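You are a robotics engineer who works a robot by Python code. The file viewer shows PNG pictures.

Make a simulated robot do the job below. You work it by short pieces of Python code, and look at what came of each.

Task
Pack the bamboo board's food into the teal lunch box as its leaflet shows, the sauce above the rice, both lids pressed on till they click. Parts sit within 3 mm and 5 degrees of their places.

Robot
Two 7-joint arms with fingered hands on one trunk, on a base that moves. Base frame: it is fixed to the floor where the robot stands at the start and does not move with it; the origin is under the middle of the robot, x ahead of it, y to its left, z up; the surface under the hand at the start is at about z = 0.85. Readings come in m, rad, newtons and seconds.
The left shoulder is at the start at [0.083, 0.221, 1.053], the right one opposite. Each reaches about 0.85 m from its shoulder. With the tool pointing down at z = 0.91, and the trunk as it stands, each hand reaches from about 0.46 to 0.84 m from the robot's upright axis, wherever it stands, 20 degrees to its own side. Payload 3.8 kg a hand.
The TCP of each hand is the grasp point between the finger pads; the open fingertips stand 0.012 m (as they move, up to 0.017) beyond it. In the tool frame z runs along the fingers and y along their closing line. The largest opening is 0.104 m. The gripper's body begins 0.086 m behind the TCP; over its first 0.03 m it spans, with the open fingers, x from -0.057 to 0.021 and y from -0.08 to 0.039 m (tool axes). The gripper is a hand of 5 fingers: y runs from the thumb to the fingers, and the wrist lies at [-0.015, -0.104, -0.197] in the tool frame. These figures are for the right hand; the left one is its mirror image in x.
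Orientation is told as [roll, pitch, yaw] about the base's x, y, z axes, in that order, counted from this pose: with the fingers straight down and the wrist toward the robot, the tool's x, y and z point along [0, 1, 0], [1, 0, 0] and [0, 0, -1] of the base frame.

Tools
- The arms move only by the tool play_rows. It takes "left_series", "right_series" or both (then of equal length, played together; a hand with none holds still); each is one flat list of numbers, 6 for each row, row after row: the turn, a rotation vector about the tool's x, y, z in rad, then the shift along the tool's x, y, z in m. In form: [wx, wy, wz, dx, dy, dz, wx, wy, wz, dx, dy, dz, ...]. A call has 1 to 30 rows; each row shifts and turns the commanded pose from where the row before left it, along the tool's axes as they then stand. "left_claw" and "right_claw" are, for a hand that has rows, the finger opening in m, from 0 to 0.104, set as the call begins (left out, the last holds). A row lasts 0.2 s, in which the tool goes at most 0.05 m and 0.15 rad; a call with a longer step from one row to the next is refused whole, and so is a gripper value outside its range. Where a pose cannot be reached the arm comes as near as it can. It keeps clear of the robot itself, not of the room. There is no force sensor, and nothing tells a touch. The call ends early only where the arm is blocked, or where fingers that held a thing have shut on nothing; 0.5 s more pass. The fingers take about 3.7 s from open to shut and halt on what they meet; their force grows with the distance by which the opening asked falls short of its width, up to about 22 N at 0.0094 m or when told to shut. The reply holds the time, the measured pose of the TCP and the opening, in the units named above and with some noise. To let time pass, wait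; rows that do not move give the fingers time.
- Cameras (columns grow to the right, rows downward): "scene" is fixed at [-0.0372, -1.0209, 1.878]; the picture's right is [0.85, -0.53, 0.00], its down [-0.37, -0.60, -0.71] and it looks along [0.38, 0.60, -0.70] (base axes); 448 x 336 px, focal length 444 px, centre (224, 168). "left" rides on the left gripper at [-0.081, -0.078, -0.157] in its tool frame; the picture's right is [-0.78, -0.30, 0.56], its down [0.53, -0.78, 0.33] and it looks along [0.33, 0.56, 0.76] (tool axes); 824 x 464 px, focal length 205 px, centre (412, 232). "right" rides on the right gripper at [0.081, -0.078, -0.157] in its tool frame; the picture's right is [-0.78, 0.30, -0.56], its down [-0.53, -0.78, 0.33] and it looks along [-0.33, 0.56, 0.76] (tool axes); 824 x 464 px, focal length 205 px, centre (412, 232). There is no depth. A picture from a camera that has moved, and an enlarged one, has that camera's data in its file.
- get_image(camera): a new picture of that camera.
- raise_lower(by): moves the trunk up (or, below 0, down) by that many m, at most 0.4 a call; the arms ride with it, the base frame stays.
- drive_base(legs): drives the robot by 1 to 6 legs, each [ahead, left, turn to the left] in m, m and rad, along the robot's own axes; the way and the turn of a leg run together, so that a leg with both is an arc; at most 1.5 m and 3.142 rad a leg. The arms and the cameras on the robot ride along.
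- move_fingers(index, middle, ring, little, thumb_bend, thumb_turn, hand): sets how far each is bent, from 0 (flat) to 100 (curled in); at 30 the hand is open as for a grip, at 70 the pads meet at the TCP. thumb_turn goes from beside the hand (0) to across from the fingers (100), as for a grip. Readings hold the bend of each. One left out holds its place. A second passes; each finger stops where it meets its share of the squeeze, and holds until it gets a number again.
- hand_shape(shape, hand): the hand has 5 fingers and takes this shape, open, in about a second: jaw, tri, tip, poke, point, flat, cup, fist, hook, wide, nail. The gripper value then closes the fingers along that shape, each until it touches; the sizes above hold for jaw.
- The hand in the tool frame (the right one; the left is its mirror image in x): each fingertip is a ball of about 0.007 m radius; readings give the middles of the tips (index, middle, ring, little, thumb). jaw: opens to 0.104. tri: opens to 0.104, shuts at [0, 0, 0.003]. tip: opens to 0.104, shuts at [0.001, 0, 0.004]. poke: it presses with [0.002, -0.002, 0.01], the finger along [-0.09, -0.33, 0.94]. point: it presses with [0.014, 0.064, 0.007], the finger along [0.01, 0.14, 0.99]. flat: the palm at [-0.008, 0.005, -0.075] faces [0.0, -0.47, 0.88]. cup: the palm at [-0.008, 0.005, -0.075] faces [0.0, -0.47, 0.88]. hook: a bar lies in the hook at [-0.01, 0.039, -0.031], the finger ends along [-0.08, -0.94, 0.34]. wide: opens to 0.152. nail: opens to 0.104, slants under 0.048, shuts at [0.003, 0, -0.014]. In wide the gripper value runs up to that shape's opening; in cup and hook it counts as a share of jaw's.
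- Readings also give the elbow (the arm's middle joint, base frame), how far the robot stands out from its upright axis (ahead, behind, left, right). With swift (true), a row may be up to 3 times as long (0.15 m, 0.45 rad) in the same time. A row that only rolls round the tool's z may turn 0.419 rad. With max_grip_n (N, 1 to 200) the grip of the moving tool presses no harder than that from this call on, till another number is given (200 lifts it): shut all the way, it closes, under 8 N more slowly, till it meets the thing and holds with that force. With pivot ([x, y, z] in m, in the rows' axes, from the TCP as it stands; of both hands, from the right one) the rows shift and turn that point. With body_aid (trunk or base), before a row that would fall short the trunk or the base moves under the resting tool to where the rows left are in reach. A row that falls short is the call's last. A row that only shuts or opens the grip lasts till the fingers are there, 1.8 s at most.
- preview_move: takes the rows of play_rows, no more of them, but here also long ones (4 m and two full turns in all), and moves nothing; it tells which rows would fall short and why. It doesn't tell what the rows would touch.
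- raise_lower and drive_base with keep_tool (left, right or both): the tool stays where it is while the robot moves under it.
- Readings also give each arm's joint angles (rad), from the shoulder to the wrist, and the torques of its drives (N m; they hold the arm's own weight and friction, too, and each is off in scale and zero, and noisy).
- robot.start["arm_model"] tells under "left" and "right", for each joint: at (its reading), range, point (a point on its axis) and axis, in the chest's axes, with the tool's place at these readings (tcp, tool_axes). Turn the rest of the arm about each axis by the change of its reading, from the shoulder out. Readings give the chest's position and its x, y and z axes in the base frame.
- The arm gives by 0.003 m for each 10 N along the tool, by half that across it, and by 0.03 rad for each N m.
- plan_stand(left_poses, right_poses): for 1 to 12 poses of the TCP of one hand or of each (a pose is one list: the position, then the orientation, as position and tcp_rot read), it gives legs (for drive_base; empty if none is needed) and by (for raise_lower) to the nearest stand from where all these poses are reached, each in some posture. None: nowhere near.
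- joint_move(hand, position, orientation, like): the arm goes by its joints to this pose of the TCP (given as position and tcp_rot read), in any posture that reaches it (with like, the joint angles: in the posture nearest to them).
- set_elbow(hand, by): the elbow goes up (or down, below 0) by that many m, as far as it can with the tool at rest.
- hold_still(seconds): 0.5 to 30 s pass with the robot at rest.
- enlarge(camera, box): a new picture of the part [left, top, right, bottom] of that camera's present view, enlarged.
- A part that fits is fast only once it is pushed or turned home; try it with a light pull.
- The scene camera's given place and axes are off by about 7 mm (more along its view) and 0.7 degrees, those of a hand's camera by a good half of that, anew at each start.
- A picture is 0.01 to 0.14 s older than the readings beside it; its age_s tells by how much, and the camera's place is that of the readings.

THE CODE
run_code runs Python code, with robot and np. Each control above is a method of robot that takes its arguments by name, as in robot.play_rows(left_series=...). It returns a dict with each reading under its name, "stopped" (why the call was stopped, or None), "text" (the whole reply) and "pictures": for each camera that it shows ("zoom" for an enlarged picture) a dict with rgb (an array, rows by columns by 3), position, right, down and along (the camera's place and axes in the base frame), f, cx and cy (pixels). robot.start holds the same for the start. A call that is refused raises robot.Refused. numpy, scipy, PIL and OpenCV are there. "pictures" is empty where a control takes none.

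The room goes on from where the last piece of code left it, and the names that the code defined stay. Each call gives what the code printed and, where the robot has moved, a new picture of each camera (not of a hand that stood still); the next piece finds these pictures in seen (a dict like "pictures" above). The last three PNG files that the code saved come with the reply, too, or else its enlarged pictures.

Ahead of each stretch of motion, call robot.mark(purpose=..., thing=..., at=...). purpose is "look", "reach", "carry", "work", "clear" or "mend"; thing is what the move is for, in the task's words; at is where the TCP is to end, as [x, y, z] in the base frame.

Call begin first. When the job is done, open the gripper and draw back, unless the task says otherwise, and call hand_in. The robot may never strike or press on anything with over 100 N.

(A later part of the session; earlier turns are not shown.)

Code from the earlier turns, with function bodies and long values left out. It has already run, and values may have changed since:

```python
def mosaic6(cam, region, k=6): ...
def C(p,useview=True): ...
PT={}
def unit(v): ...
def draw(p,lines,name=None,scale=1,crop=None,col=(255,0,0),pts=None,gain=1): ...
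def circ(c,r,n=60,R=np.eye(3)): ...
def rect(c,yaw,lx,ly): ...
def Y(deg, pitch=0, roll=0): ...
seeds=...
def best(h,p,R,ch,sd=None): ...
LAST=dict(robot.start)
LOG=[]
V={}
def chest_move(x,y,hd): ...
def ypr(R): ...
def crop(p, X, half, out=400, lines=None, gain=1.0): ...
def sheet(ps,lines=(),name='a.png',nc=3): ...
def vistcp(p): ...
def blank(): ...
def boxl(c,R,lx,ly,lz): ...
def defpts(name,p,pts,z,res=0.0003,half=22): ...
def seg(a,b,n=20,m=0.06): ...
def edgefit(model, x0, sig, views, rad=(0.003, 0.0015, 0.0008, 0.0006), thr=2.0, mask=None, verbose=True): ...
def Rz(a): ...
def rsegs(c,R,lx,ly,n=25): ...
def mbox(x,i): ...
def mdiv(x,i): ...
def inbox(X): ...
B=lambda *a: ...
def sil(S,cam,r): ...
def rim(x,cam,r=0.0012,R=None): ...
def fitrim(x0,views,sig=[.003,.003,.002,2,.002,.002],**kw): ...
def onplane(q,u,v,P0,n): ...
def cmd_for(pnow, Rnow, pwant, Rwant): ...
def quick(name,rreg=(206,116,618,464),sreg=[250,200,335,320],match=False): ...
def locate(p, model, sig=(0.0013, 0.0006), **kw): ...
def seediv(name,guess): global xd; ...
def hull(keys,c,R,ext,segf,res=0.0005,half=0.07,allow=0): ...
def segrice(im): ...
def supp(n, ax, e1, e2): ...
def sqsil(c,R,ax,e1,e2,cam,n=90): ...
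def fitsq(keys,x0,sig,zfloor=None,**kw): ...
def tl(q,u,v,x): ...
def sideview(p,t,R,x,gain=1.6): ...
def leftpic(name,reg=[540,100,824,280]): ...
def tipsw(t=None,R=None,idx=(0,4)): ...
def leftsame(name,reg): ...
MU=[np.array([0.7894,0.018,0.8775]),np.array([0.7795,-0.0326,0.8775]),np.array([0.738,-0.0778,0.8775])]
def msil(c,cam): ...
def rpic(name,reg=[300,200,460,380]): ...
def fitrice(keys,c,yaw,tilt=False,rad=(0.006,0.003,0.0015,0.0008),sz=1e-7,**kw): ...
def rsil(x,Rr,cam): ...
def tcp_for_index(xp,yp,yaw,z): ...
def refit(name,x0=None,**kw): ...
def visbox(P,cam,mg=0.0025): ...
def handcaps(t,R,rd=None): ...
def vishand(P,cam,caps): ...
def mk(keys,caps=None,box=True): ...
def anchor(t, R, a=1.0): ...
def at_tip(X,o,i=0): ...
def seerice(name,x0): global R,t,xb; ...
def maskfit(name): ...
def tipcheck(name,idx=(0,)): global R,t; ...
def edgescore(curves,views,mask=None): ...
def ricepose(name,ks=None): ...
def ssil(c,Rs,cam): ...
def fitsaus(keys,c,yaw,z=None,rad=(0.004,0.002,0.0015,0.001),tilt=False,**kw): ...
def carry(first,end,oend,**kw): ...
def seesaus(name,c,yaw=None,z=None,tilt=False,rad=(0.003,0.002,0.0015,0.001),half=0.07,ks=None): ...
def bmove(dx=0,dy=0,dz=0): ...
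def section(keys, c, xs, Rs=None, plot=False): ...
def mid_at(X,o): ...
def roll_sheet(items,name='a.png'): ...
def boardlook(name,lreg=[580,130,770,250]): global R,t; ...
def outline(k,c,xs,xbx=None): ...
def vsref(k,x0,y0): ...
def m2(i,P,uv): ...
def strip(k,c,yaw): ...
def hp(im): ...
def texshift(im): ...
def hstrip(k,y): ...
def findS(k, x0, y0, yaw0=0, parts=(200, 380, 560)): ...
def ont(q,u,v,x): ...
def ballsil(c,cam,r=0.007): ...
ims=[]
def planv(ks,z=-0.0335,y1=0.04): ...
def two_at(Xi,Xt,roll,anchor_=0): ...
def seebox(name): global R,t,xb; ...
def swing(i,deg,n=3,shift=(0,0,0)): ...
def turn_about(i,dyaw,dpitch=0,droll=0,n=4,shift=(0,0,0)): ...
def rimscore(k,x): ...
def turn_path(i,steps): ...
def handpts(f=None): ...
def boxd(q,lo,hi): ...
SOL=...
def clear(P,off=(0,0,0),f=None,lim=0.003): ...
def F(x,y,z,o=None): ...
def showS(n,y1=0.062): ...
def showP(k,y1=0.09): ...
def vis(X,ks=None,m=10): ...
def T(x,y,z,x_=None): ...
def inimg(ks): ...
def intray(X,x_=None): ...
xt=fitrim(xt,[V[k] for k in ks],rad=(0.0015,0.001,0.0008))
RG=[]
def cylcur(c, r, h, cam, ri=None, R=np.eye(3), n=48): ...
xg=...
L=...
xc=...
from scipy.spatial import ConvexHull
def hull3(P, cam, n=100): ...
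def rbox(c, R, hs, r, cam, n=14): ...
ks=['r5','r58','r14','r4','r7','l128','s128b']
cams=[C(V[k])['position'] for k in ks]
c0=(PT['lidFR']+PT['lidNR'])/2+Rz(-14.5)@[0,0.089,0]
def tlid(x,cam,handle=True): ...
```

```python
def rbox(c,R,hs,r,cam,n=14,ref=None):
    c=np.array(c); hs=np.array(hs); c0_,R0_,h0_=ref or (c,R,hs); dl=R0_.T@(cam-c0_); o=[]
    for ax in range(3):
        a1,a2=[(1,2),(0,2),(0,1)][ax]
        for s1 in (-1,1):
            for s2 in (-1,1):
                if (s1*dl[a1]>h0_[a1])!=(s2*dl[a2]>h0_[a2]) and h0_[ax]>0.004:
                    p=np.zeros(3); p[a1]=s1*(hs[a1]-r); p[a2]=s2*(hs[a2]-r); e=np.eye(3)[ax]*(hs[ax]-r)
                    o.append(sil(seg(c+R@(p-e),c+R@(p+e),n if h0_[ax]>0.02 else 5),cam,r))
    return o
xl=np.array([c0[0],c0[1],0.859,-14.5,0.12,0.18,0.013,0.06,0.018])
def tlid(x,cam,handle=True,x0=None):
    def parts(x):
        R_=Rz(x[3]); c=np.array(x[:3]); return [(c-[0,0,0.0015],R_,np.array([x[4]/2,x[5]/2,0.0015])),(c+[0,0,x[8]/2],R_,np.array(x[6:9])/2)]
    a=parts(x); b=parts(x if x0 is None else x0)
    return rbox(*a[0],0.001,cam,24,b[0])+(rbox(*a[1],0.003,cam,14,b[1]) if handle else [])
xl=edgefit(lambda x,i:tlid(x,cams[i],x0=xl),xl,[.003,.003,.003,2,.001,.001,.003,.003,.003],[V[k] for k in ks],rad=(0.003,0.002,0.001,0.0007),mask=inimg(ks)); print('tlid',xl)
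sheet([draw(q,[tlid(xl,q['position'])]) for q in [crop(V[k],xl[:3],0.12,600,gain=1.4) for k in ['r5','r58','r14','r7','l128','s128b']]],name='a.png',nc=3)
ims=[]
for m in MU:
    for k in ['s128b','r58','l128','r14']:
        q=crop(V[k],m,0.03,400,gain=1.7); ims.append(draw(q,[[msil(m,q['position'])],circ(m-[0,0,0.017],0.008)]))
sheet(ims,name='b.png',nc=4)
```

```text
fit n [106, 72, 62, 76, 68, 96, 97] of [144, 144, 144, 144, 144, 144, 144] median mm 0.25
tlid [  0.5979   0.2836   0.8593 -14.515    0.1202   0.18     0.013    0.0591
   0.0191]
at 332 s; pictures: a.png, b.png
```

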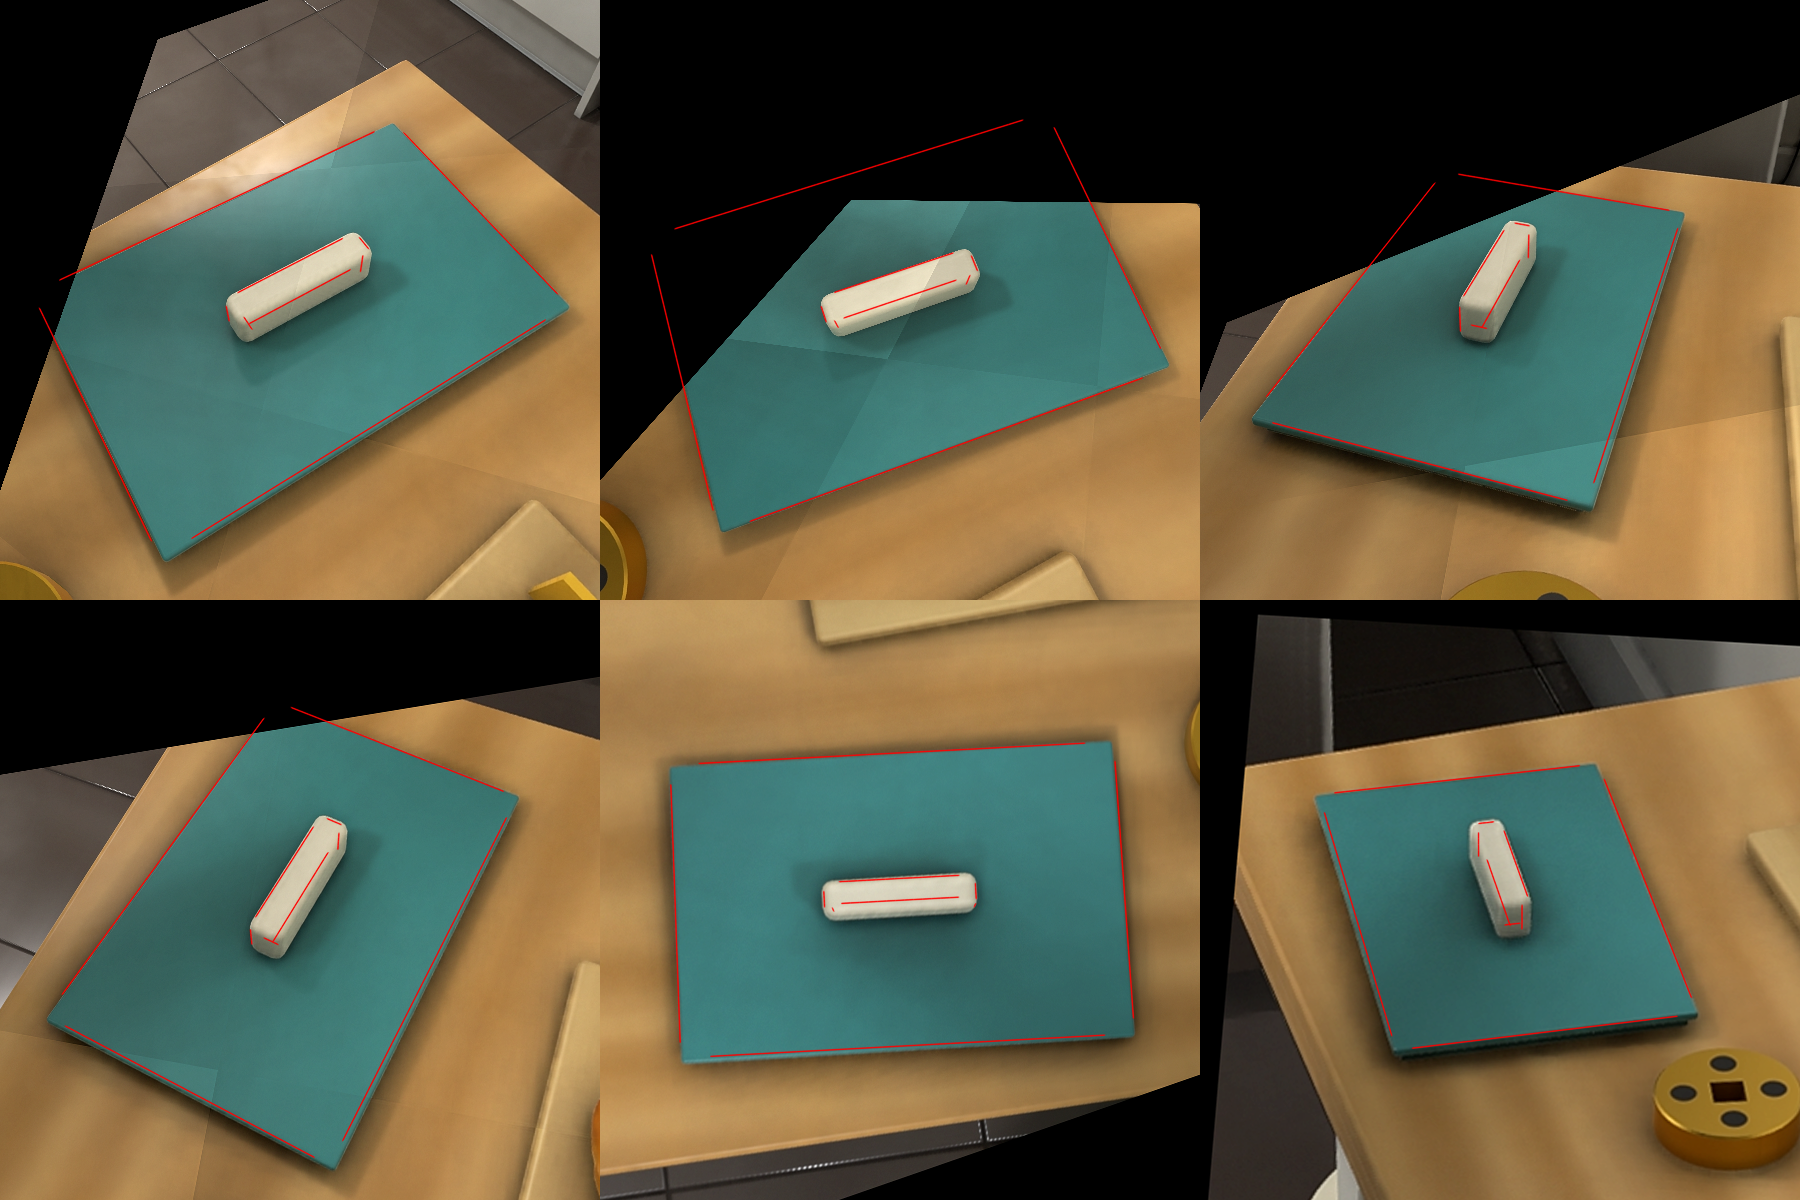

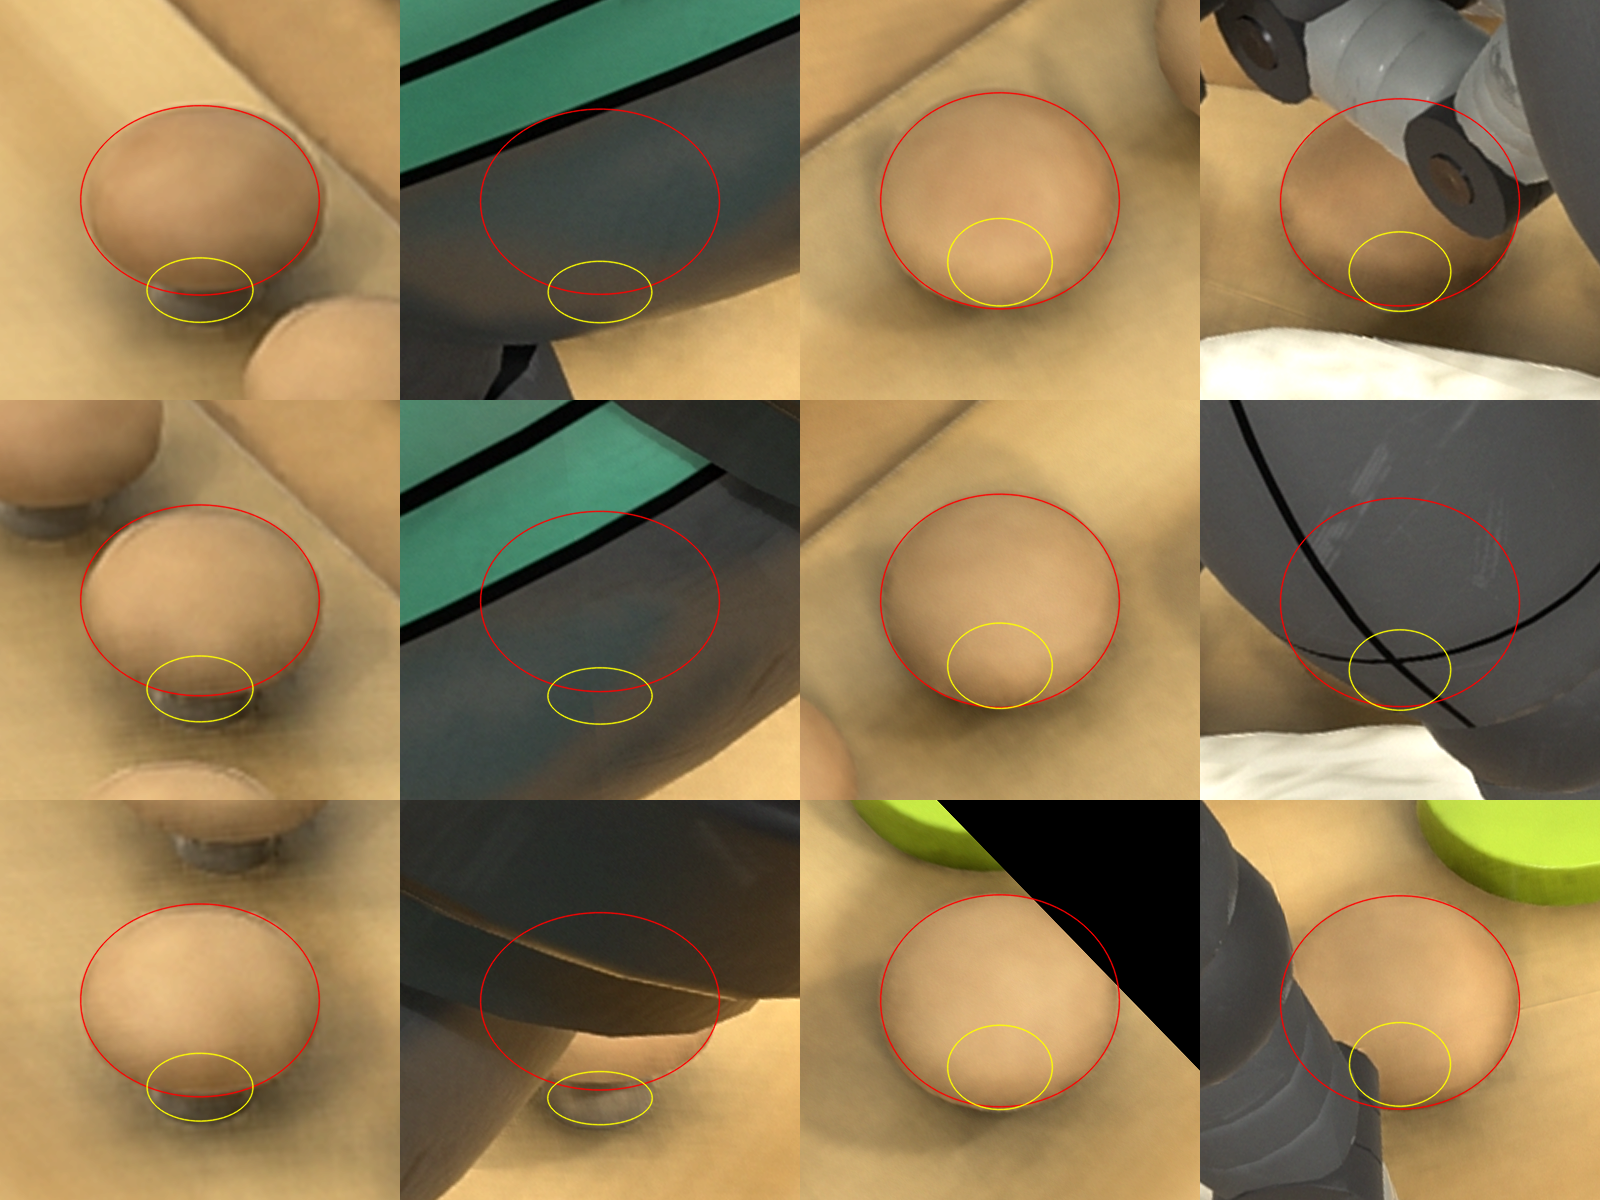

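```python
def silo(S,cam,r,out):
    n=unit(np.cross(S[-1]-S[0],cam-S[0])); return S+r*n*np.sign(n@out)
def rbox(c,R,hs,r,cam,n=14,ref=None):
    c=np.array(c); hs=np.array(hs); c0_,R0_,h0_=ref or (c,R,hs); dl=R0_.T@(cam-c0_); o=[]
    for ax in range(3):
        a1,a2=[(1,2),(0,2),(0,1)][ax]
        for s1 in (-1,1):
            for s2 in (-1,1):
                if (s1*dl[a1]>h0_[a1]-r)!=(s2*dl[a2]>h0_[a2]-r) and h0_[ax]>0.004:
                    p=np.zeros(3); p[a1]=s1*(hs[a1]-r); p[a2]=s2*(hs[a2]-r); e=np.eye(3)[ax]*(hs[ax]-r); ou=np.zeros(3); ou[a1]=s1; ou[a2]=s2
                    o.append(silo(seg(c+R@(p-e),c+R@(p+e),n if h0_[ax]>0.02 else 5),cam,r,R@ou))
    return o
ks=['r5','r58','r14','r4','r7','l128','s128b']; cams=[C(V[k])['position'] for k in ks]
xl=edgefit(lambda x,i:tlid(x,cams[i],x0=xl),xl,[.003,.003,.003,2,.001,.001,.003,.003,.003],[V[k] for k in ks],rad=(0.002,0.001,0.0007),mask=inimg(ks)); print('tlid',xl)
sheet([draw(q,[tlid(xl,q['position'])]) for q in [crop(V[k],xl[:3],0.12,600,gain=1.4) for k in ['r5','r14','s128b']]],name='a.png',nc=3)
print(SOL); print(seeds); print(LAST['right_joint angles'],LAST['stands out'])
```

```text
fit n [138, 98, 119, 144, 138, 144, 140] of [144, 144, 144, 144, 144, 144, 144] median mm 0.11
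tlid [  0.598    0.2838   0.8589 -14.1856   0.1201   0.1801   0.0137   0.0595
   0.0204]
{'-x': ([-0.06, -0.09, -0.045], [-0.057, 0.09, 0]), '+x': ([0.057, -0.09, -0.045], [0.06, 0.09, 0]), '-y': ([-0.06, -0.09, -0.045], [0.06, -0.087, 0]), 'div': ([-0.057, -0.00175, -0.045], [0.057, 0.00175, -0.01]), 'post-': ([-0.057, -0.0055, -0.045], [-0.052, 0.0055, -0.01]), 'post+': ([0.052, -0.0055, -0.045], [0.057, 0.0055, -0.01])}
[array([ 1.164,  2.138, -0.223,  2.227,  2.061, -1.306,  0.45 ]), array([ 1.5,  0.8, -0.9,  1. ,  1.3, -1. ,  1. ]), array([ 1. ,  1.2, -0.3,  1.2,  1. , -0.8,  0. ]), array([ 1.2,  0.5,  0. ,  0.8,  0. , -0.5,  1.5])]
[-0.77, 0.3, 1.669, 1.906, 1.29, -1.504, -0.534] [0.551, 0.356, 0.434, 0.721]
at 332 s; pictures: a.png
```

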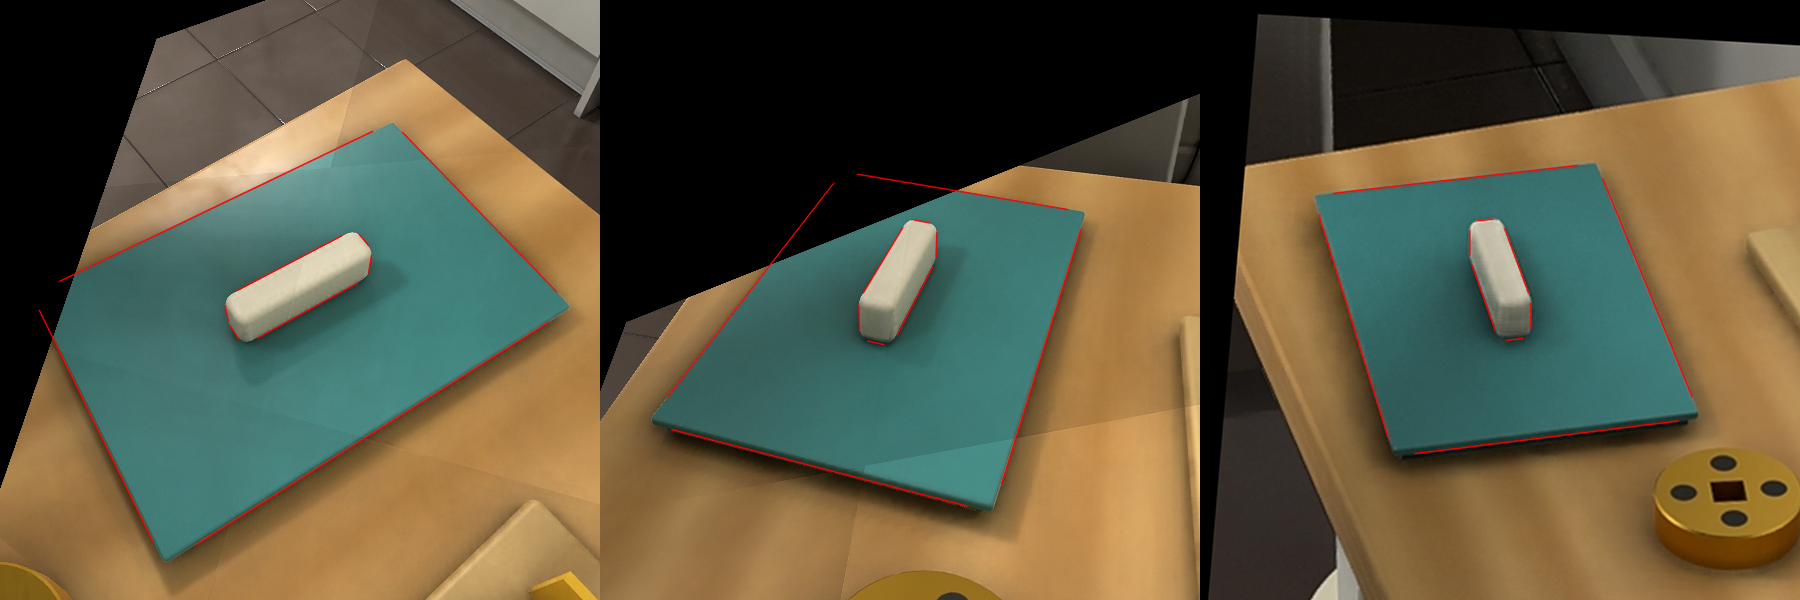

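```python
seenw=set()
for l in LOG:
    if 'right_shape' in l and 'right_fingertips' in l:
        k=(l['right_shape'],round(l['right_gripper_width']*1000/6))
        if k not in seenw and l['right_shape'] in('tip','tri','jaw','nail','poke','wide'):
            seenw.add(k); print(l['right_shape'],l['right_gripper_width'],l['right_bend'],(np.array(l['right_fingertips'])*1000).round(0).astype(int).tolist())
print([(k,V[k]['read']['right_shape'],round(V[k]['read']['right_gripper_width']*1000)) for k in V if k[0]=='r' and 'read' in V[k]])
```

```text
jaw 0.1038 [30.0, 30.0, 30.0, 30.0, 30.0, 97.0] [[6, 58, 3], [-11, 59, 4], [-28, 59, 0], [-43, 57, -18], [0, -59, 2]]
jaw 0.0286 [58.0, 58.0, 58.0, 58.0, 58.0, 100.0] [[6, 22, 4], [-11, 22, 4], [-27, 23, 0], [-42, 25, -12], [1, -21, 3]]
jaw 0.016 [68.0, 65.0, 64.0, 63.0, 64.0, 100.0] [[6, 11, 3], [-12, 14, 3], [-27, 15, 0], [-44, 18, -12], [1, -12, 2]]
jaw 0.0 [68.0, 71.0, 71.0, 72.0, 69.0, 100.0] [[5, 4, 4], [-12, 5, 3], [-28, 4, 2], [-43, 3, -12], [0, -10, 3]]
jaw 0.0137 [65.0, 65.0, 65.0, 66.0, 62.0, 100.0] [[7, 13, 5], [-11, 14, 3], [-28, 14, 0], [-43, 15, -12], [0, -18, 4]]
tri 0.0975 [31.0, 31.0, 92.0, 93.0, 34.0, 98.0] [[8, 56, 4], [-9, 58, 5], [-25, -8, -51], [-36, -9, -57], [0, -59, 2]]
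tri 0.0596 [47.0, 47.0, 95.0, 96.0, 47.0, 100.0] [[9, 37, 4], [-9, 37, 4], [-24, -7, -55], [-36, -8, -61], [0, -38, 3]]
tip 0.091 [32.0, 90.0, 95.0, 96.0, 35.0, 98.0] [[1, 57, 3], [-9, -3, -43], [-24, -7, -55], [-36, -8, -61], [0, -59, 1]]
tip 0.0966 [30.0, 93.0, 95.0, 96.0, 35.0, 97.0] [[0, 58, 2], [-8, -4, -46], [-24, -7, -55], [-36, -8, -61], [0, -59, 1]]
tip 0.0848 [38.0, 100.0, 100.0, 100.0, 42.0, 100.0] [[-1, 43, 6], [-9, -3, -57], [-26, -5, -64], [-37, -6, -69], [1, -41, 4]]
tip 0.0809 [38.0, 93.0, 96.0, 96.0, 39.0, 99.0] [[1, 48, 3], [-9, -5, -47], [-25, -7, -56], [-37, -8, -61], [-1, -50, 3]]
tip 0.0636 [45.0, 93.0, 95.0, 96.0, 46.0, 100.0] [[0, 39, 4], [-9, -5, -47], [-25, -7, -56], [-37, -8, -61], [0, -36, 3]]
tip 0.0466 [52.0, 96.0, 98.0, 99.0, 52.0, 100.0] [[-1, 30, 4], [-9, -3, -52], [-24, -7, -60], [-36, -8, -65], [0, -31, 3]]
tip 0.0425 [53.0, 100.0, 100.0, 100.0, 54.0, 100.0] [[0, 29, 3], [-9, -3, -58], [-26, -5, -65], [-36, -6, -70], [0, -30, 3]]
tip 0.0219 [61.0, 93.0, 95.0, 96.0, 62.0, 100.0] [[0, 18, 4], [-9, -4, -48], [-25, -8, -56], [-36, -8, -63], [0, -18, 3]]
tri 0.0647 [45.0, 45.0, 95.0, 96.0, 46.0, 99.0] [[9, 39, 5], [-9, 39, 4], [-26, -6, -55], [-36, -8, -63], [1, -39, 3]]
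tri 0.0481 [50.0, 50.0, 98.0, 100.0, 53.0, 100.0] [[8, 32, 4], [-9, 33, 4], [-25, -7, -60], [-37, -8, -66], [0, -28, 4]]
tri 0.0436 [53.0, 52.0, 100.0, 100.0, 54.0, 100.0] [[9, 30, 4], [-9, 30, 3], [-25, -5, -66], [-37, -6, -71], [0, -26, 2]]
poke 0.0001 [66.0, 90.0, 93.0, 92.0, 100.0, 96.0] [[2, 6, 5], [-9, -4, -41], [-25, -8, -51], [-39, -9, -56], [10, 0, -39]]
tip 0.1005 [30.0, 93.0, 95.0, 96.0, 32.0, 97.0] [[0, 58, 2], [-9, -4, -47], [-25, -7, -55], [-37, -7, -62], [1, -57, 1]]
tip 0.0302 [58.0, 93.0, 95.0, 96.0, 58.0, 100.0] [[0, 22, 4], [-9, -4, -47], [-25, -8, -56], [-37, -7, -62], [0, -24, 3]]
tip 0.0145 [63.0, 97.0, 100.0, 100.0, 65.0, 100.0] [[0, 15, 4], [-9, -3, -54], [-25, -8, -61], [-35, -8, -67], [0, -15, 3]]
tip 0.0172 [64.0, 99.0, 100.0, 100.0, 63.0, 100.0] [[1, 15, 4], [-8, -4, -56], [-24, -6, -63], [-36, -7, -68], [0, -16, 3]]
[('r1', 'jaw', 104), ('r2', 'jaw', 104), ('r3', 'jaw', 104), ('r4', 'jaw', 29), ('r5', 'jaw', 29), ('r6', 'jaw', 0), ('r7', 'jaw', 0), ('r8', 'jaw', 0), ('r9', 'jaw', 0), ('r10', 'jaw', 0), ('r11', 'jaw', 0), ('r0', 'jaw', 104), ('r12', 'jaw', 20), ('r13', 'tri', 60), ('r14', 'tip', 97), ('r15', 'tip', 85), ('r16', 'tip', 81), ('r17', 'tip', 84), ('r18', 'tip', 47), ('r19', 'tip', 42), ('r21', 'tip', 22), ('r22', 'tri', 65), ('r23', 'tri', 48), ('r24', 'tri', 44), ('r25', 'tri', 43), ('r26', 'tri', 43), ('r27', 'tri', 46), ('r28', 'tri', 51), ('r29', 'poke', 0), ('r30', 'poke', 0), ('r31', 'poke', 0), ('r32', 'poke', 0), ('r33', 'poke', 0), ('r34', 'poke', 0), ('r35', 'tip', 30), ('r36', 'tip', 26), ('r37', 'tip', 14), ('r38', 'tip', 14), ('r39', 'tip', 15), ('r40', 'tip', 15), ('r41', 'tip', 42), ('r42', 'tip', 42), ('r43', 'tip', 42), ('r44', 'tip', 42), ('r45', 'tip', 42), ('r46', 'tip', 41), ('r47', 'tip', 43), ('r48', 'tip',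 28), ('r49', 'tip', 17), ('r50', 'tip', 17), ('r51', 'tip', 22), ('r52', 'tip', 42), ('r53', 'tip', 42), ('r54', 'tip', 42), ('r55', 'tip', 42), ('r56', 'tip', 42), ('r57', 'tip', 42), ('r58', 'tip', 26), ('r59', 'tip', 17), ('r60', 'tip', 18), ('r61', 'tip', 21), ('r62', 'tip', 18), ('r63', 'tip', 24), ('r64', 'tip', 27), ('r65', 'tri', 96), ('r66', 'tri', 96), ('r67', 'tri', 96), ('r68', 'tip', 42), ('r69', 'tip', 26), ('r70', 'tip', 26), ('r71', 'tip', 27), ('r72', 'tip', 79), ('r73', 'tip', 79), ('r74', 'fingers', 67), ('r75', 'fingers', 81), ('r76', 'fingers', 78), ('r77', 'fingers', 75), ('r78', 'fingers', 68), ('r79', 'fingers', 67), ('r80', 'fingers', 67), ('r81', 'fingers', 68), ('r82', 'fingers', 68), ('r83', 'fingers', 56), ('r84', 'fingers', 63), ('r85', 'fingers', 66), ('r86', 'fingers', 68), ('r87', 'fingers', 68), ('r88', 'fingers', 62), ('r89', 'fingers', 67), ('r90', 'fingers', 34), ('r91', 'fingers', 33), ('r92', 'fingers', 33), ('r93', 'fingers', 46), ('r94', 'fingers', 47), ('r95', 'fingers', 48), ('r96', 'fingers', 46), ('r97', 'fingers', 46), ('r98', 'fingers', 38), ('r99', 'fingers', 31), ('r100', 'fingers', 33), ('r101', 'fingers', 35), ('r102', 'fingers', 30), ('r103', 'fingers', 50), ('r104', 'fingers', 48), ('r105', 'fingers', 50), ('r106', 'fingers', 50), ('r107', 'fingers', 50), ('r108', 'fingers', 50), ('r109', 'fingers', 48), ('r110', 'fingers', 50), ('r111', 'point', 0), ('r112', 'point', 0), ('r113', 'point', 0), ('r114', 'point', 0), ('r115', 'point', 0), ('r116', 'point', 0), ('r117', 'point', 0), ('r118', 'point', 0), ('r119', 'point', 96), ('r120', 'point', 0), ('r121', 'point', 0), ('r122', 'point', 0), ('r123', 'point', 0), ('r124', 'point', 96), ('r125', 'point', 96), ('r126', 'point', 0), ('r128', 'point', 0)]
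at 332 s; pictures: none, as the robot has not moved
```

```python
ims=[]
for n in ['41','42','47','52','57','68']:
    p=V['r'+n]; t_,R_=vistcp(p); f=p['read']['right_fingertips']
    for k in ['s'+n,'r'+n]:
        q=crop(V[k],t_+R_@[0,0,-0.02],0.06,450,gain=1.8); ims.append(draw(q,[[ballsil(t_+R_@a,r,q['position']) for _,a,r in handpts(f)]]))
sheet(ims,nc=4)
```

```text
at 332 s; pictures: a.png
```

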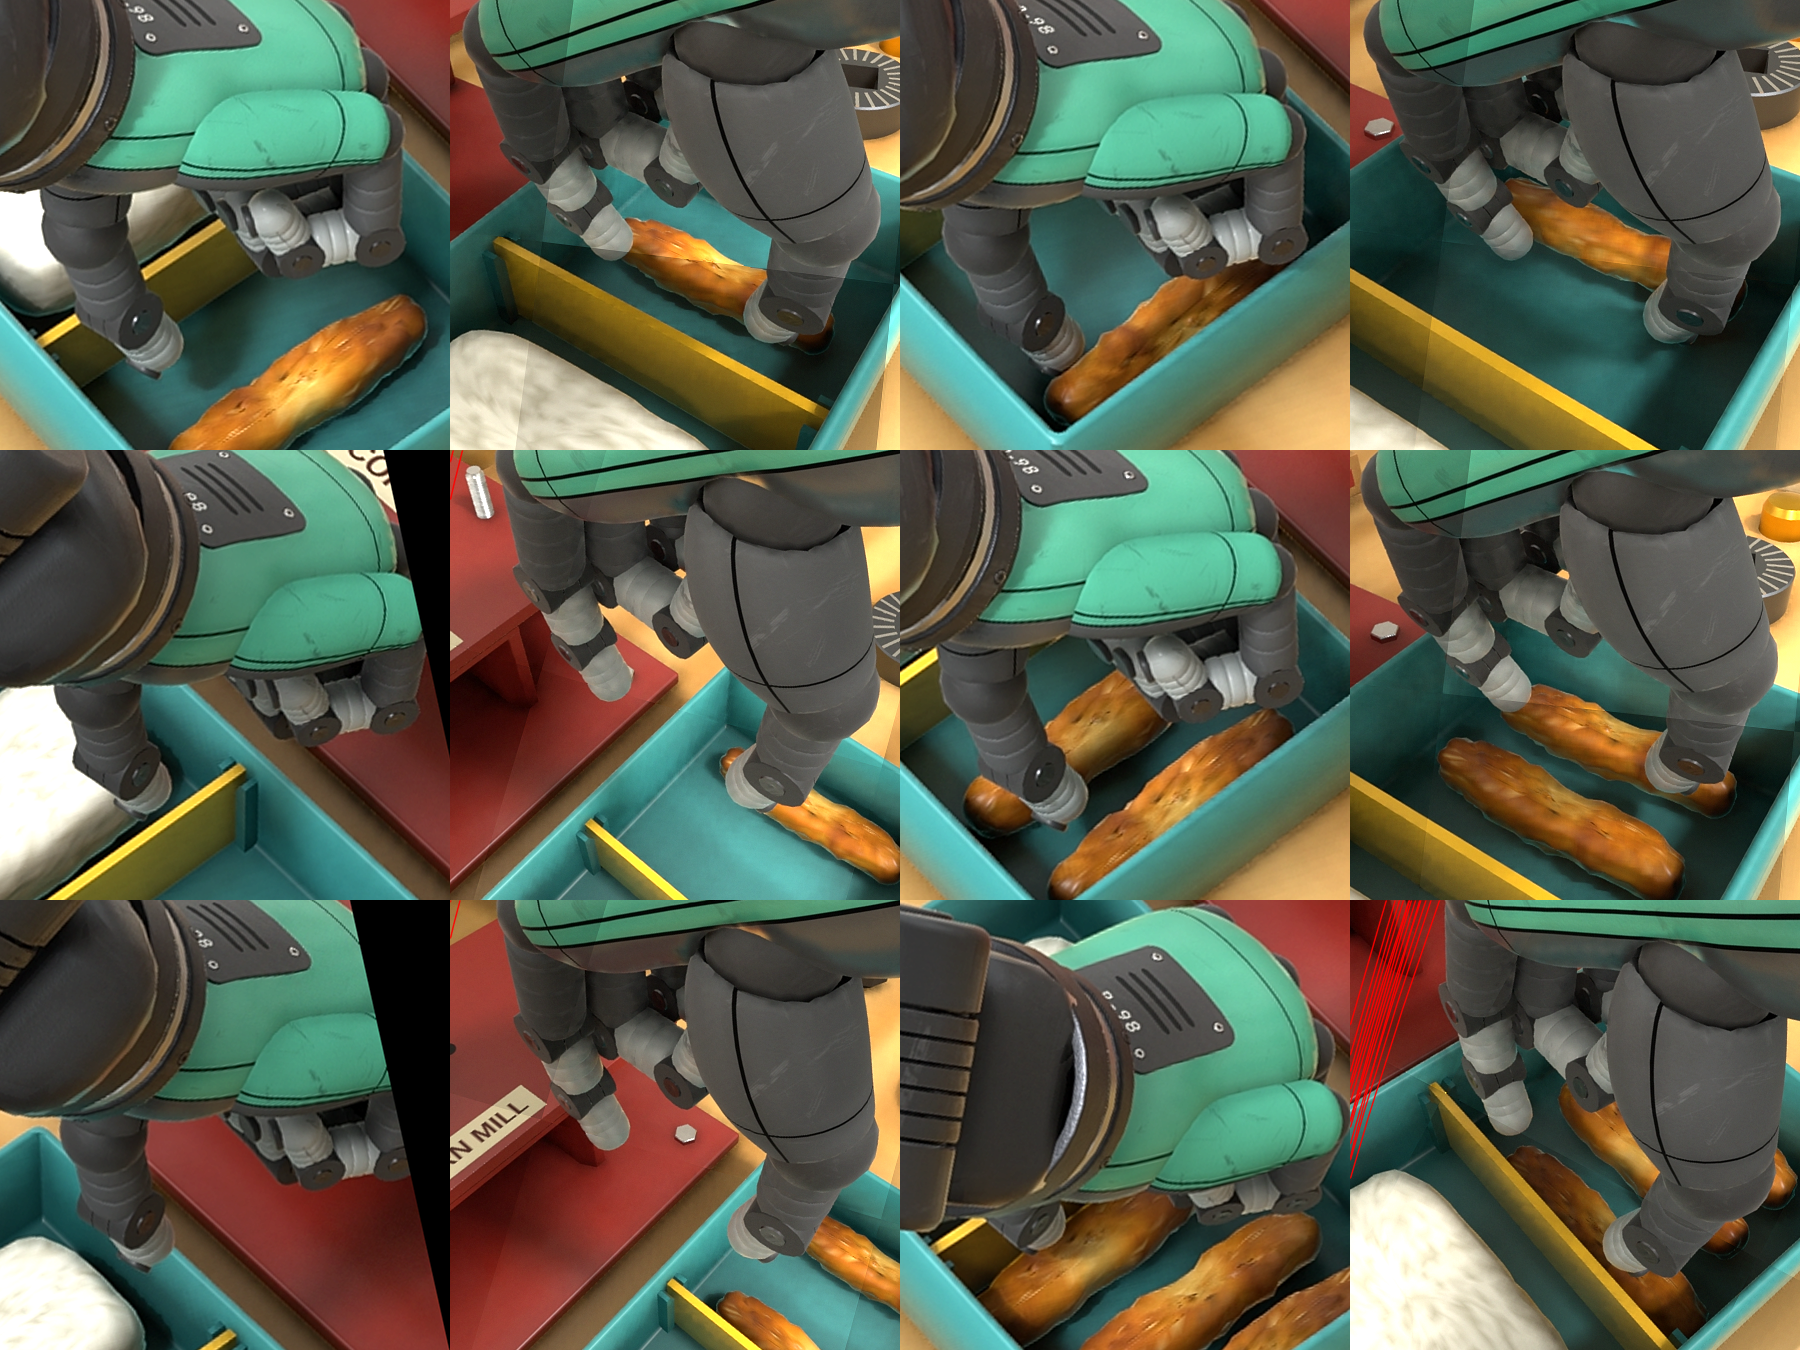

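```python
ims=[]
for n in ['41','52','68']:
    p=V['r'+n]; t_,R_=vistcp(p); f=p['read']['right_fingertips']
    for k in ['s'+n,'r'+n]:
        q=crop(V[k],t_+R_@[0,0,-0.02],0.06,600,gain=1.8); ims.append(draw(q,[[ballsil(t_+R_@a,q['position'],r) for _,a,r in handpts(f)]]))
sheet(ims[0::2]+ims[1::2],nc=3)
TW={'-x':([-0.06,-0.09,-0.046],[-0.057,0.09,0]),'+x':([0.057,-0.09,-0.046],[0.06,0.09,0]),'-y':([-0.06,-0.09,-0.046],[0.06,-0.087,0]),'+y':([-0.06,0.087,-0.046],[0.06,0.09,0])}
def ftip(w): return [[0,w/2+0.007,0.004],[-.009,-.004,-.047],[-.025,-.008,-.056],[-.037,-.007,-.062],[0,-w/2-0.008,0.003]]
def hp2(f):
    P=handpts(f); P+=[('mDIP',np.array([-9,5,-32.])/1000,0.008),('rDIP',np.array([-26,1,-40.])/1000,0.008),('lDIP',np.array([-40,-2,-47.])/1000,0.008)]; return P
def trayclear(c,o,w,detail=False):
    # c: middle between the tips in tray coords; o in tray axes
    Rr=Y(*o); res={}
    for n,a,r in hp2(ftip(w)):
        q=np.array(c)+Rr@(a-[0,-0.0003,0.0035])
        for k,(lo,hi) in TW.items(): res[(n,k)]=boxd(q,lo,hi)-r
    k=min(res,key=res.get)
    return (res[k],k) if detail else res[k]
for nm,c in [('far',(0.026,-0.056,-0.0245)),('near',(-0.026,-0.056,-0.0245))]:
    print(nm)
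    for yaw in range(-150,61,15):
        b=max([(trayclear(c,(yaw+dy,p_,r_),0.044),yaw+dy,p_,r_) for dy in (-5,0,5) for p_ in (-8,-4,0,4,8) for r_ in (-30,-20,-10,0,10,20,30)])
        print(yaw,'level %.1f'%(1000*trayclear(c,(yaw,0,0),0.044)),trayclear(c,(yaw,0,0),0.044,True)[1],'best %.1f'%(b[0]*1000),b[1:],trayclear(c,b[1:],0.044,True)[1])
```

```text
far
-150 level -9.3 ('tIP', '+x') best -1.7 (-145, 8, 30) ('tnail', '+x')
-135 level -5.8 ('imid2', '-y') best 1.1 (-135, -4, 30) ('tIP', '+x')
-120 level -7.5 ('iDIP', '-y') best -1.9 (-125, -8, 30) ('iDIP', '-y')
-105 level -7.0 ('imid', '-y') best -7.0 (-100, 8, 30) ('imid', '-y')
-90 level -7.0 ('imid', '-y') best -7.0 (-85, 8, 20) ('imid', '-y')
-75 level -7.0 ('imid', '-y') best -6.4 (-70, -8, -30) ('iDIP', '-y')
-60 level -7.5 ('iDIP', '-y') best -2.4 (-55, -8, -10) ('iDIP', '-y')
-45 level -5.8 ('imid2', '+x') best -1.2 (-40, -8, 20) ('iDIP', '+x')
-30 level -7.5 ('iDIP', '+x') best -3.2 (-35, -8, 20) ('iDIP', '+x')
-15 level -7.0 ('imid', '+x') best -7.0 (-10, 8, 20) ('imid', '+x')
0 level -7.0 ('imid', '+x') best -7.0 (5, 8, 20) ('imid', '+x')
15 level -7.0 ('imid', '+x') best -6.4 (20, -8, -30) ('iDIP', '+x')
30 level -7.5 ('iDIP', '+x') best -0.2 (35, -8, -30) ('iDIP', '+x')
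45 level -5.0 ('tIP', '-y') best 2.1 (40, -8, -30) ('index', '+x')
60 level -9.3 ('tIP', '-y') best -1.7 (55, 8, -30) ('tnail', '-y')
near
-150 level -7.5 ('iDIP', '-x') best -2.4 (-145, -8, -10) ('iDIP', '-x')
-135 level -5.8 ('imid2', '-y') best -1.2 (-130, -8, 20) ('iDIP', '-y')
-120 level -7.5 ('iDIP', '-y') best -3.2 (-125, -8, 20) ('iDIP', '-y')
-105 level -7.0 ('imid', '-y') best -7.0 (-100, 8, 20) ('imid', '-y')
-90 level -7.0 ('imid', '-y') best -7.0 (-85, 8, 20) ('imid', '-y')
-75 level -7.0 ('imid', '-y') best -6.4 (-70, -8, -30) ('iDIP', '-y')
-60 level -7.5 ('iDIP', '-y') best -0.2 (-55, -8, -30) ('iDIP', '-y')
-45 level -5.0 ('tIP', '-x') best 2.1 (-50, -8, -30) ('index', '-y')
-30 level -9.3 ('tIP', '-x') best -1.7 (-35, 8, -30) ('tnail', '-x')
-15 level -8.6 ('tmid', '-x') best -7.7 (-10, -8, 30) ('tmid', '-x')
0 level -8.6 ('tmid', '-x') best -7.7 (5, -8, -30) ('tmid', '-x')
15 level -8.6 ('tmid', '-x') best -7.7 (10, -8, -30) ('tmid', '-x')
30 level -9.3 ('tIP', '-x') best -3.7 (35, 8, 20) ('tIP', '-y')
45 level -5.0 ('tIP', '-y') best -2.8 (45, 8, 0) ('tIP', '-y')
60 level -9.3 ('tIP', '-y') best -3.7 (55, 8, -20) ('tIP', '-x')
at 332 s; pictures: a.png
```

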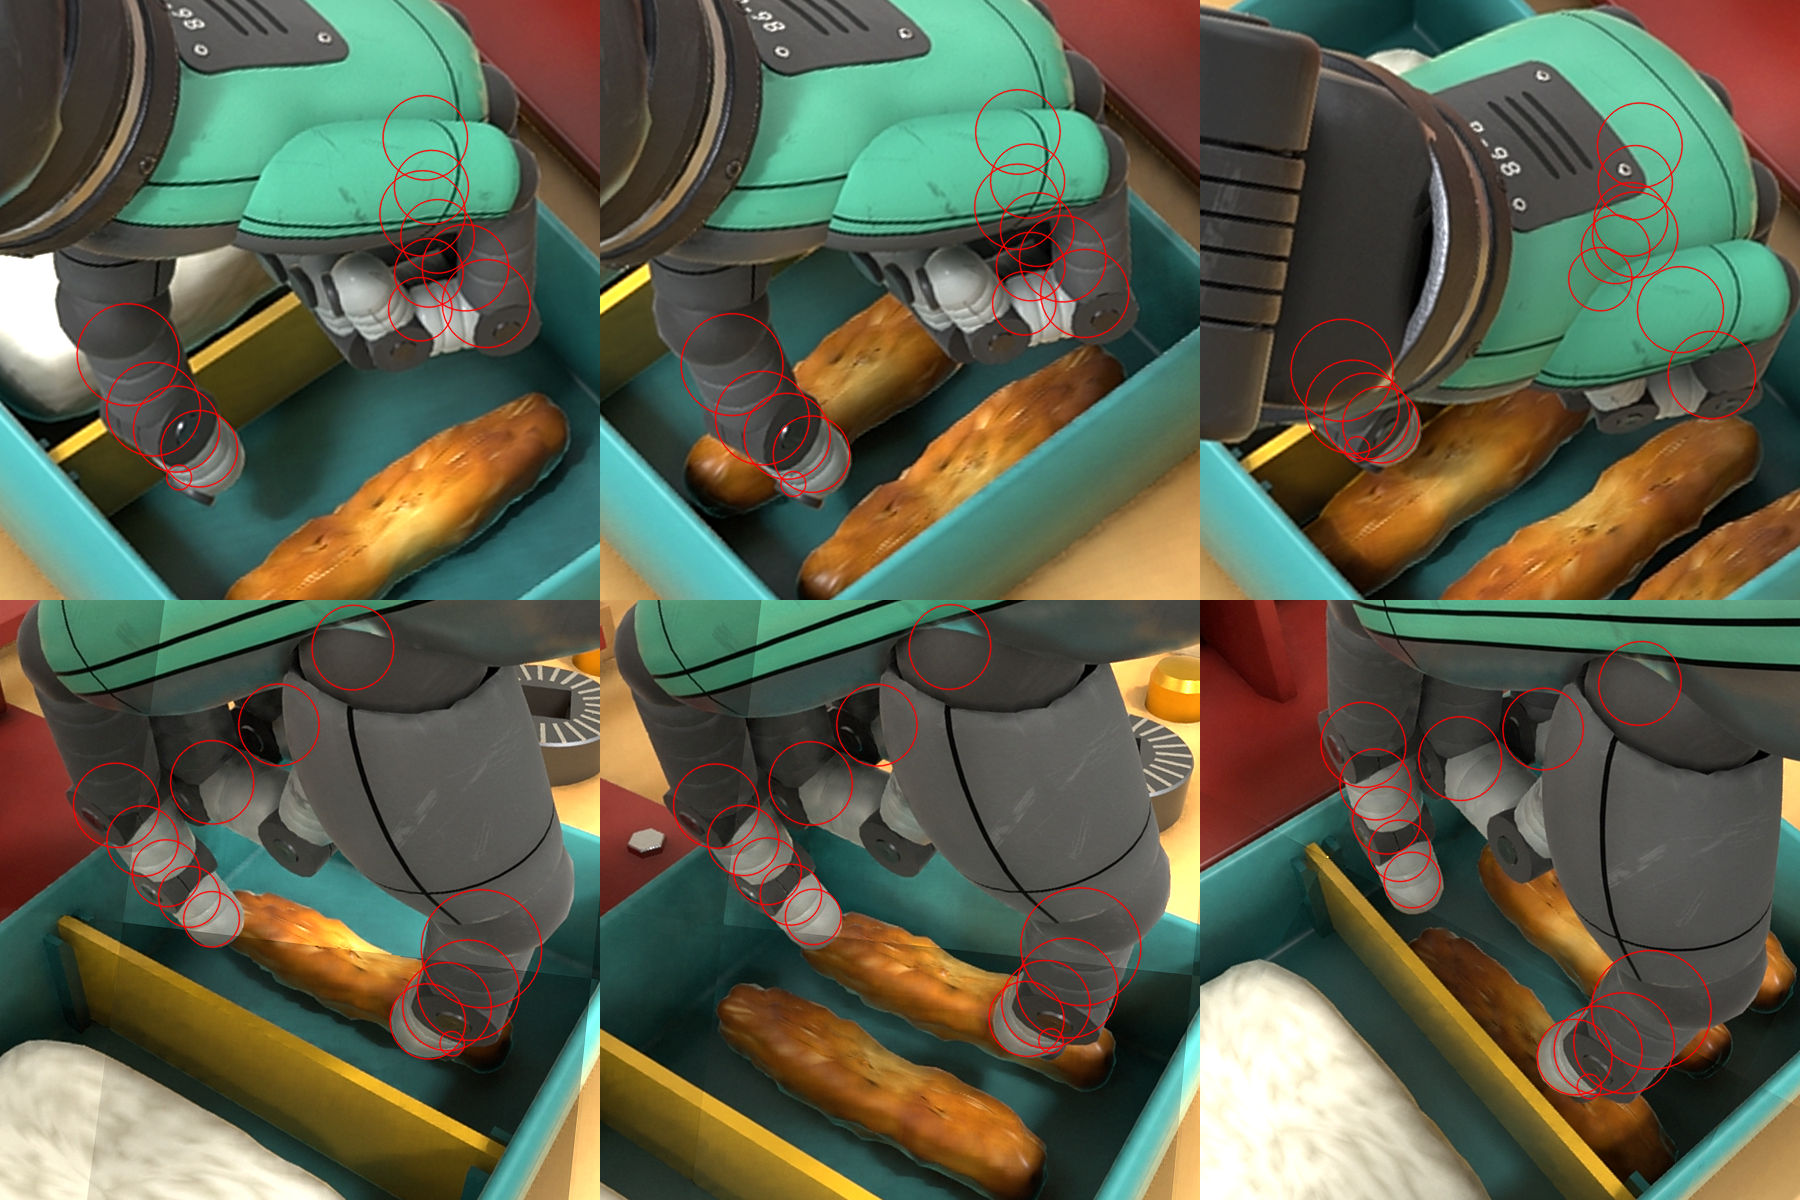

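```python
import time
RIMT=0.9417
def TB(x,y,z): return B(x,y,z+0.046)
KP={'tray':(T(0,0,-0.012),(-8,0,0)),'trayhi':(T(0,0,0.06),(-8,0,0)),'boxhi':(B(0,0,0.07),(-9.5,0,0)),'box':(B(0,0,0.03),(-9.5,0,0)),
 'mu1':(MU[0],(0,0,-33)),'near':(TB(-.026,-.056,-.022),(-55,0,-33)),'far':(TB(.026,-.056,-.022),(35,0,-33)),'farhi':(TB(.026,-.056,.04),(35,0,-33)),
 'cup':(xc[:3],(25,0,0)),'cupin':(TB(0,.045,-.02),(-10,0,0)),'tlid':(xl[:3]+[0,0,.016],(-14.2,0,0)),'tlidhi':(xl[:3]+[0.03,-0.05,.08],(-5,0,0))}
sds=[np.array(LAST['right_joint angles']),seeds[1],seeds[2]]
def evalst(x,y,hd,dz=0,names=None):
    cp,cR=chest_move(x,y,hd); ch=(cp+[0,0,dz],cR); o={}
    for k in (names or KP):
        p,a=KP[k]; q,e,m,el=best('right',p,Y(*a),ch,sds); o[k]=round(m,2) if e<0.001 else -round(e,3)
    return o
t0=time.time()
for st in [(0.168,0.1386,19.8,0),(0.168,0.1386,19.8,0.06),(0.168,0.1386,-5,0),(0.168,0.1386,-5,0.04),(0.12,0.12,5,0),(0.10,0.10,10,0),(0.08,0.10,19.8,0),(0.08,0.12,19.8,0),(0.10,0.10,19.8,0),(0.10,0.10,19.8,0.04),(0.14,0.10,0,0),(0.14,0.10,0,0.03)]:
    print(st,{k:float(v) for k,v in evalst(*st).items()})
print(time.time()-t0)
```

```text
(0.168, 0.1386, 19.8, 0) {'tray': -0.052, 'trayhi': -0.164, 'boxhi': 0.49, 'box': 0.56, 'mu1': 0.49, 'near': 0.72, 'far': 0.58, 'farhi': 0.52, 'cup': 1.02, 'cupin': 0.57, 'tlid': 0.33, 'tlidhi': 0.38}
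(0.168, 0.1386, 19.8, 0.06) {'tray': 0.09, 'trayhi': -0.073, 'boxhi': 0.6, 'box': 0.63, 'mu1': 0.6, 'near': 0.75, 'far': 0.62, 'farhi': 0.57, 'cup': 0.95, 'cupin': 0.64, 'tlid': 0.37, 'tlidhi': 0.42}
(0.168, 0.1386, -5, 0) {'tray': 0.2, 'trayhi': 0.09, 'boxhi': 0.73, 'box': 0.79, 'mu1': 0.47, 'near': 0.88, 'far': 0.86, 'farhi': 0.79, 'cup': 0.18, 'cupin': 0.78, 'tlid': 0.22, 'tlidhi': 0.45}
(0.168, 0.1386, -5, 0.04) {'tray': 0.28, 'trayhi': 0.14, 'boxhi': 0.79, 'box': 0.85, 'mu1': 0.41, 'near': 0.95, 'far': 0.9, 'farhi': 0.84, 'cup': -0.008, 'cupin': 0.83, 'tlid': 0.21, 'tlidhi': 0.44}
(0.12, 0.12, 5, 0) {'tray': 0.22, 'trayhi': 0.12, 'boxhi': 0.66, 'box': 0.73, 'mu1': 0.55, 'near': 0.74, 'far': 0.81, 'farhi': 0.73, 'cup': -0.013, 'cupin': 0.73, 'tlid': 0.32, 'tlidhi': 0.53}
(0.1, 0.1, 10, 0) {'tray': 0.23, 'trayhi': 0.13, 'boxhi': 0.63, 'box': 0.7, 'mu1': 0.57, 'near': 0.66, 'far': 0.75, 'farhi': 0.7, 'cup': -0.021, 'cupin': 0.7, 'tlid': 0.34, 'tlidhi': 0.54}
(0.08, 0.1, 19.8, 0) {'tray': 0.18, 'trayhi': 0.07, 'boxhi': 0.57, 'box': 0.64, 'mu1': 0.69, 'near': 0.6, 'far': 0.68, 'farhi': 0.63, 'cup': 0.38, 'cupin': 0.65, 'tlid': 0.47, 'tlidhi': 0.52}
(0.08, 0.12, 19.8, 0) {'tray': 0.18, 'trayhi': 0.07, 'boxhi': 0.57, 'box': 0.65, 'mu1': 0.69, 'near': 0.64, 'far': 0.68, 'farhi': 0.63, 'cup': 0.54, 'cupin': 0.65, 'tlid': 0.46, 'tlidhi': 0.51}
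(0.1, 0.1, 19.8, 0) {'tray': 0.12, 'trayhi': 0.0, 'boxhi': 0.55, 'box': 0.62, 'mu1': 0.63, 'near': 0.61, 'far': 0.65, 'farhi': 0.6, 'cup': 0.68, 'cupin': 0.63, 'tlid': 0.44, 'tlidhi': 0.48}
(0.1, 0.1, 19.8, 0.04) {'tray': 0.2, 'trayhi': 0.06, 'boxhi': 0.62, 'box': 0.67, 'mu1': 0.7, 'near': 0.7, 'far': 0.68, 'farhi': 0.64, 'cup': 0.51, 'cupin': 0.67, 'tlid': 0.48, 'tlidhi': 0.52}
(0.14, 0.1, 0, 0) {'tray': 0.23, 'trayhi': 0.12, 'boxhi': 0.68, 'box': 0.75, 'mu1': 0.38, 'near': 0.8, 'far': 0.82, 'farhi': 0.76, 'cup': -0.026, 'cupin': 0.74, 'tlid': 0.15, 'tlidhi': 0.4}
(0.14, 0.1, 0, 0.03) {'tray': 0.28, 'trayhi': 0.16, 'boxhi': 0.73, 'box': 0.79, 'mu1': 0.31, 'near': 0.85, 'far': 0.85, 'farhi': 0.8, 'cup': -0.031, 'cupin': 0.76, 'tlid': 0.13, 'tlidhi': 0.39}
6.013123273849487
at 332 s; pictures: none, as the robot has not moved
```

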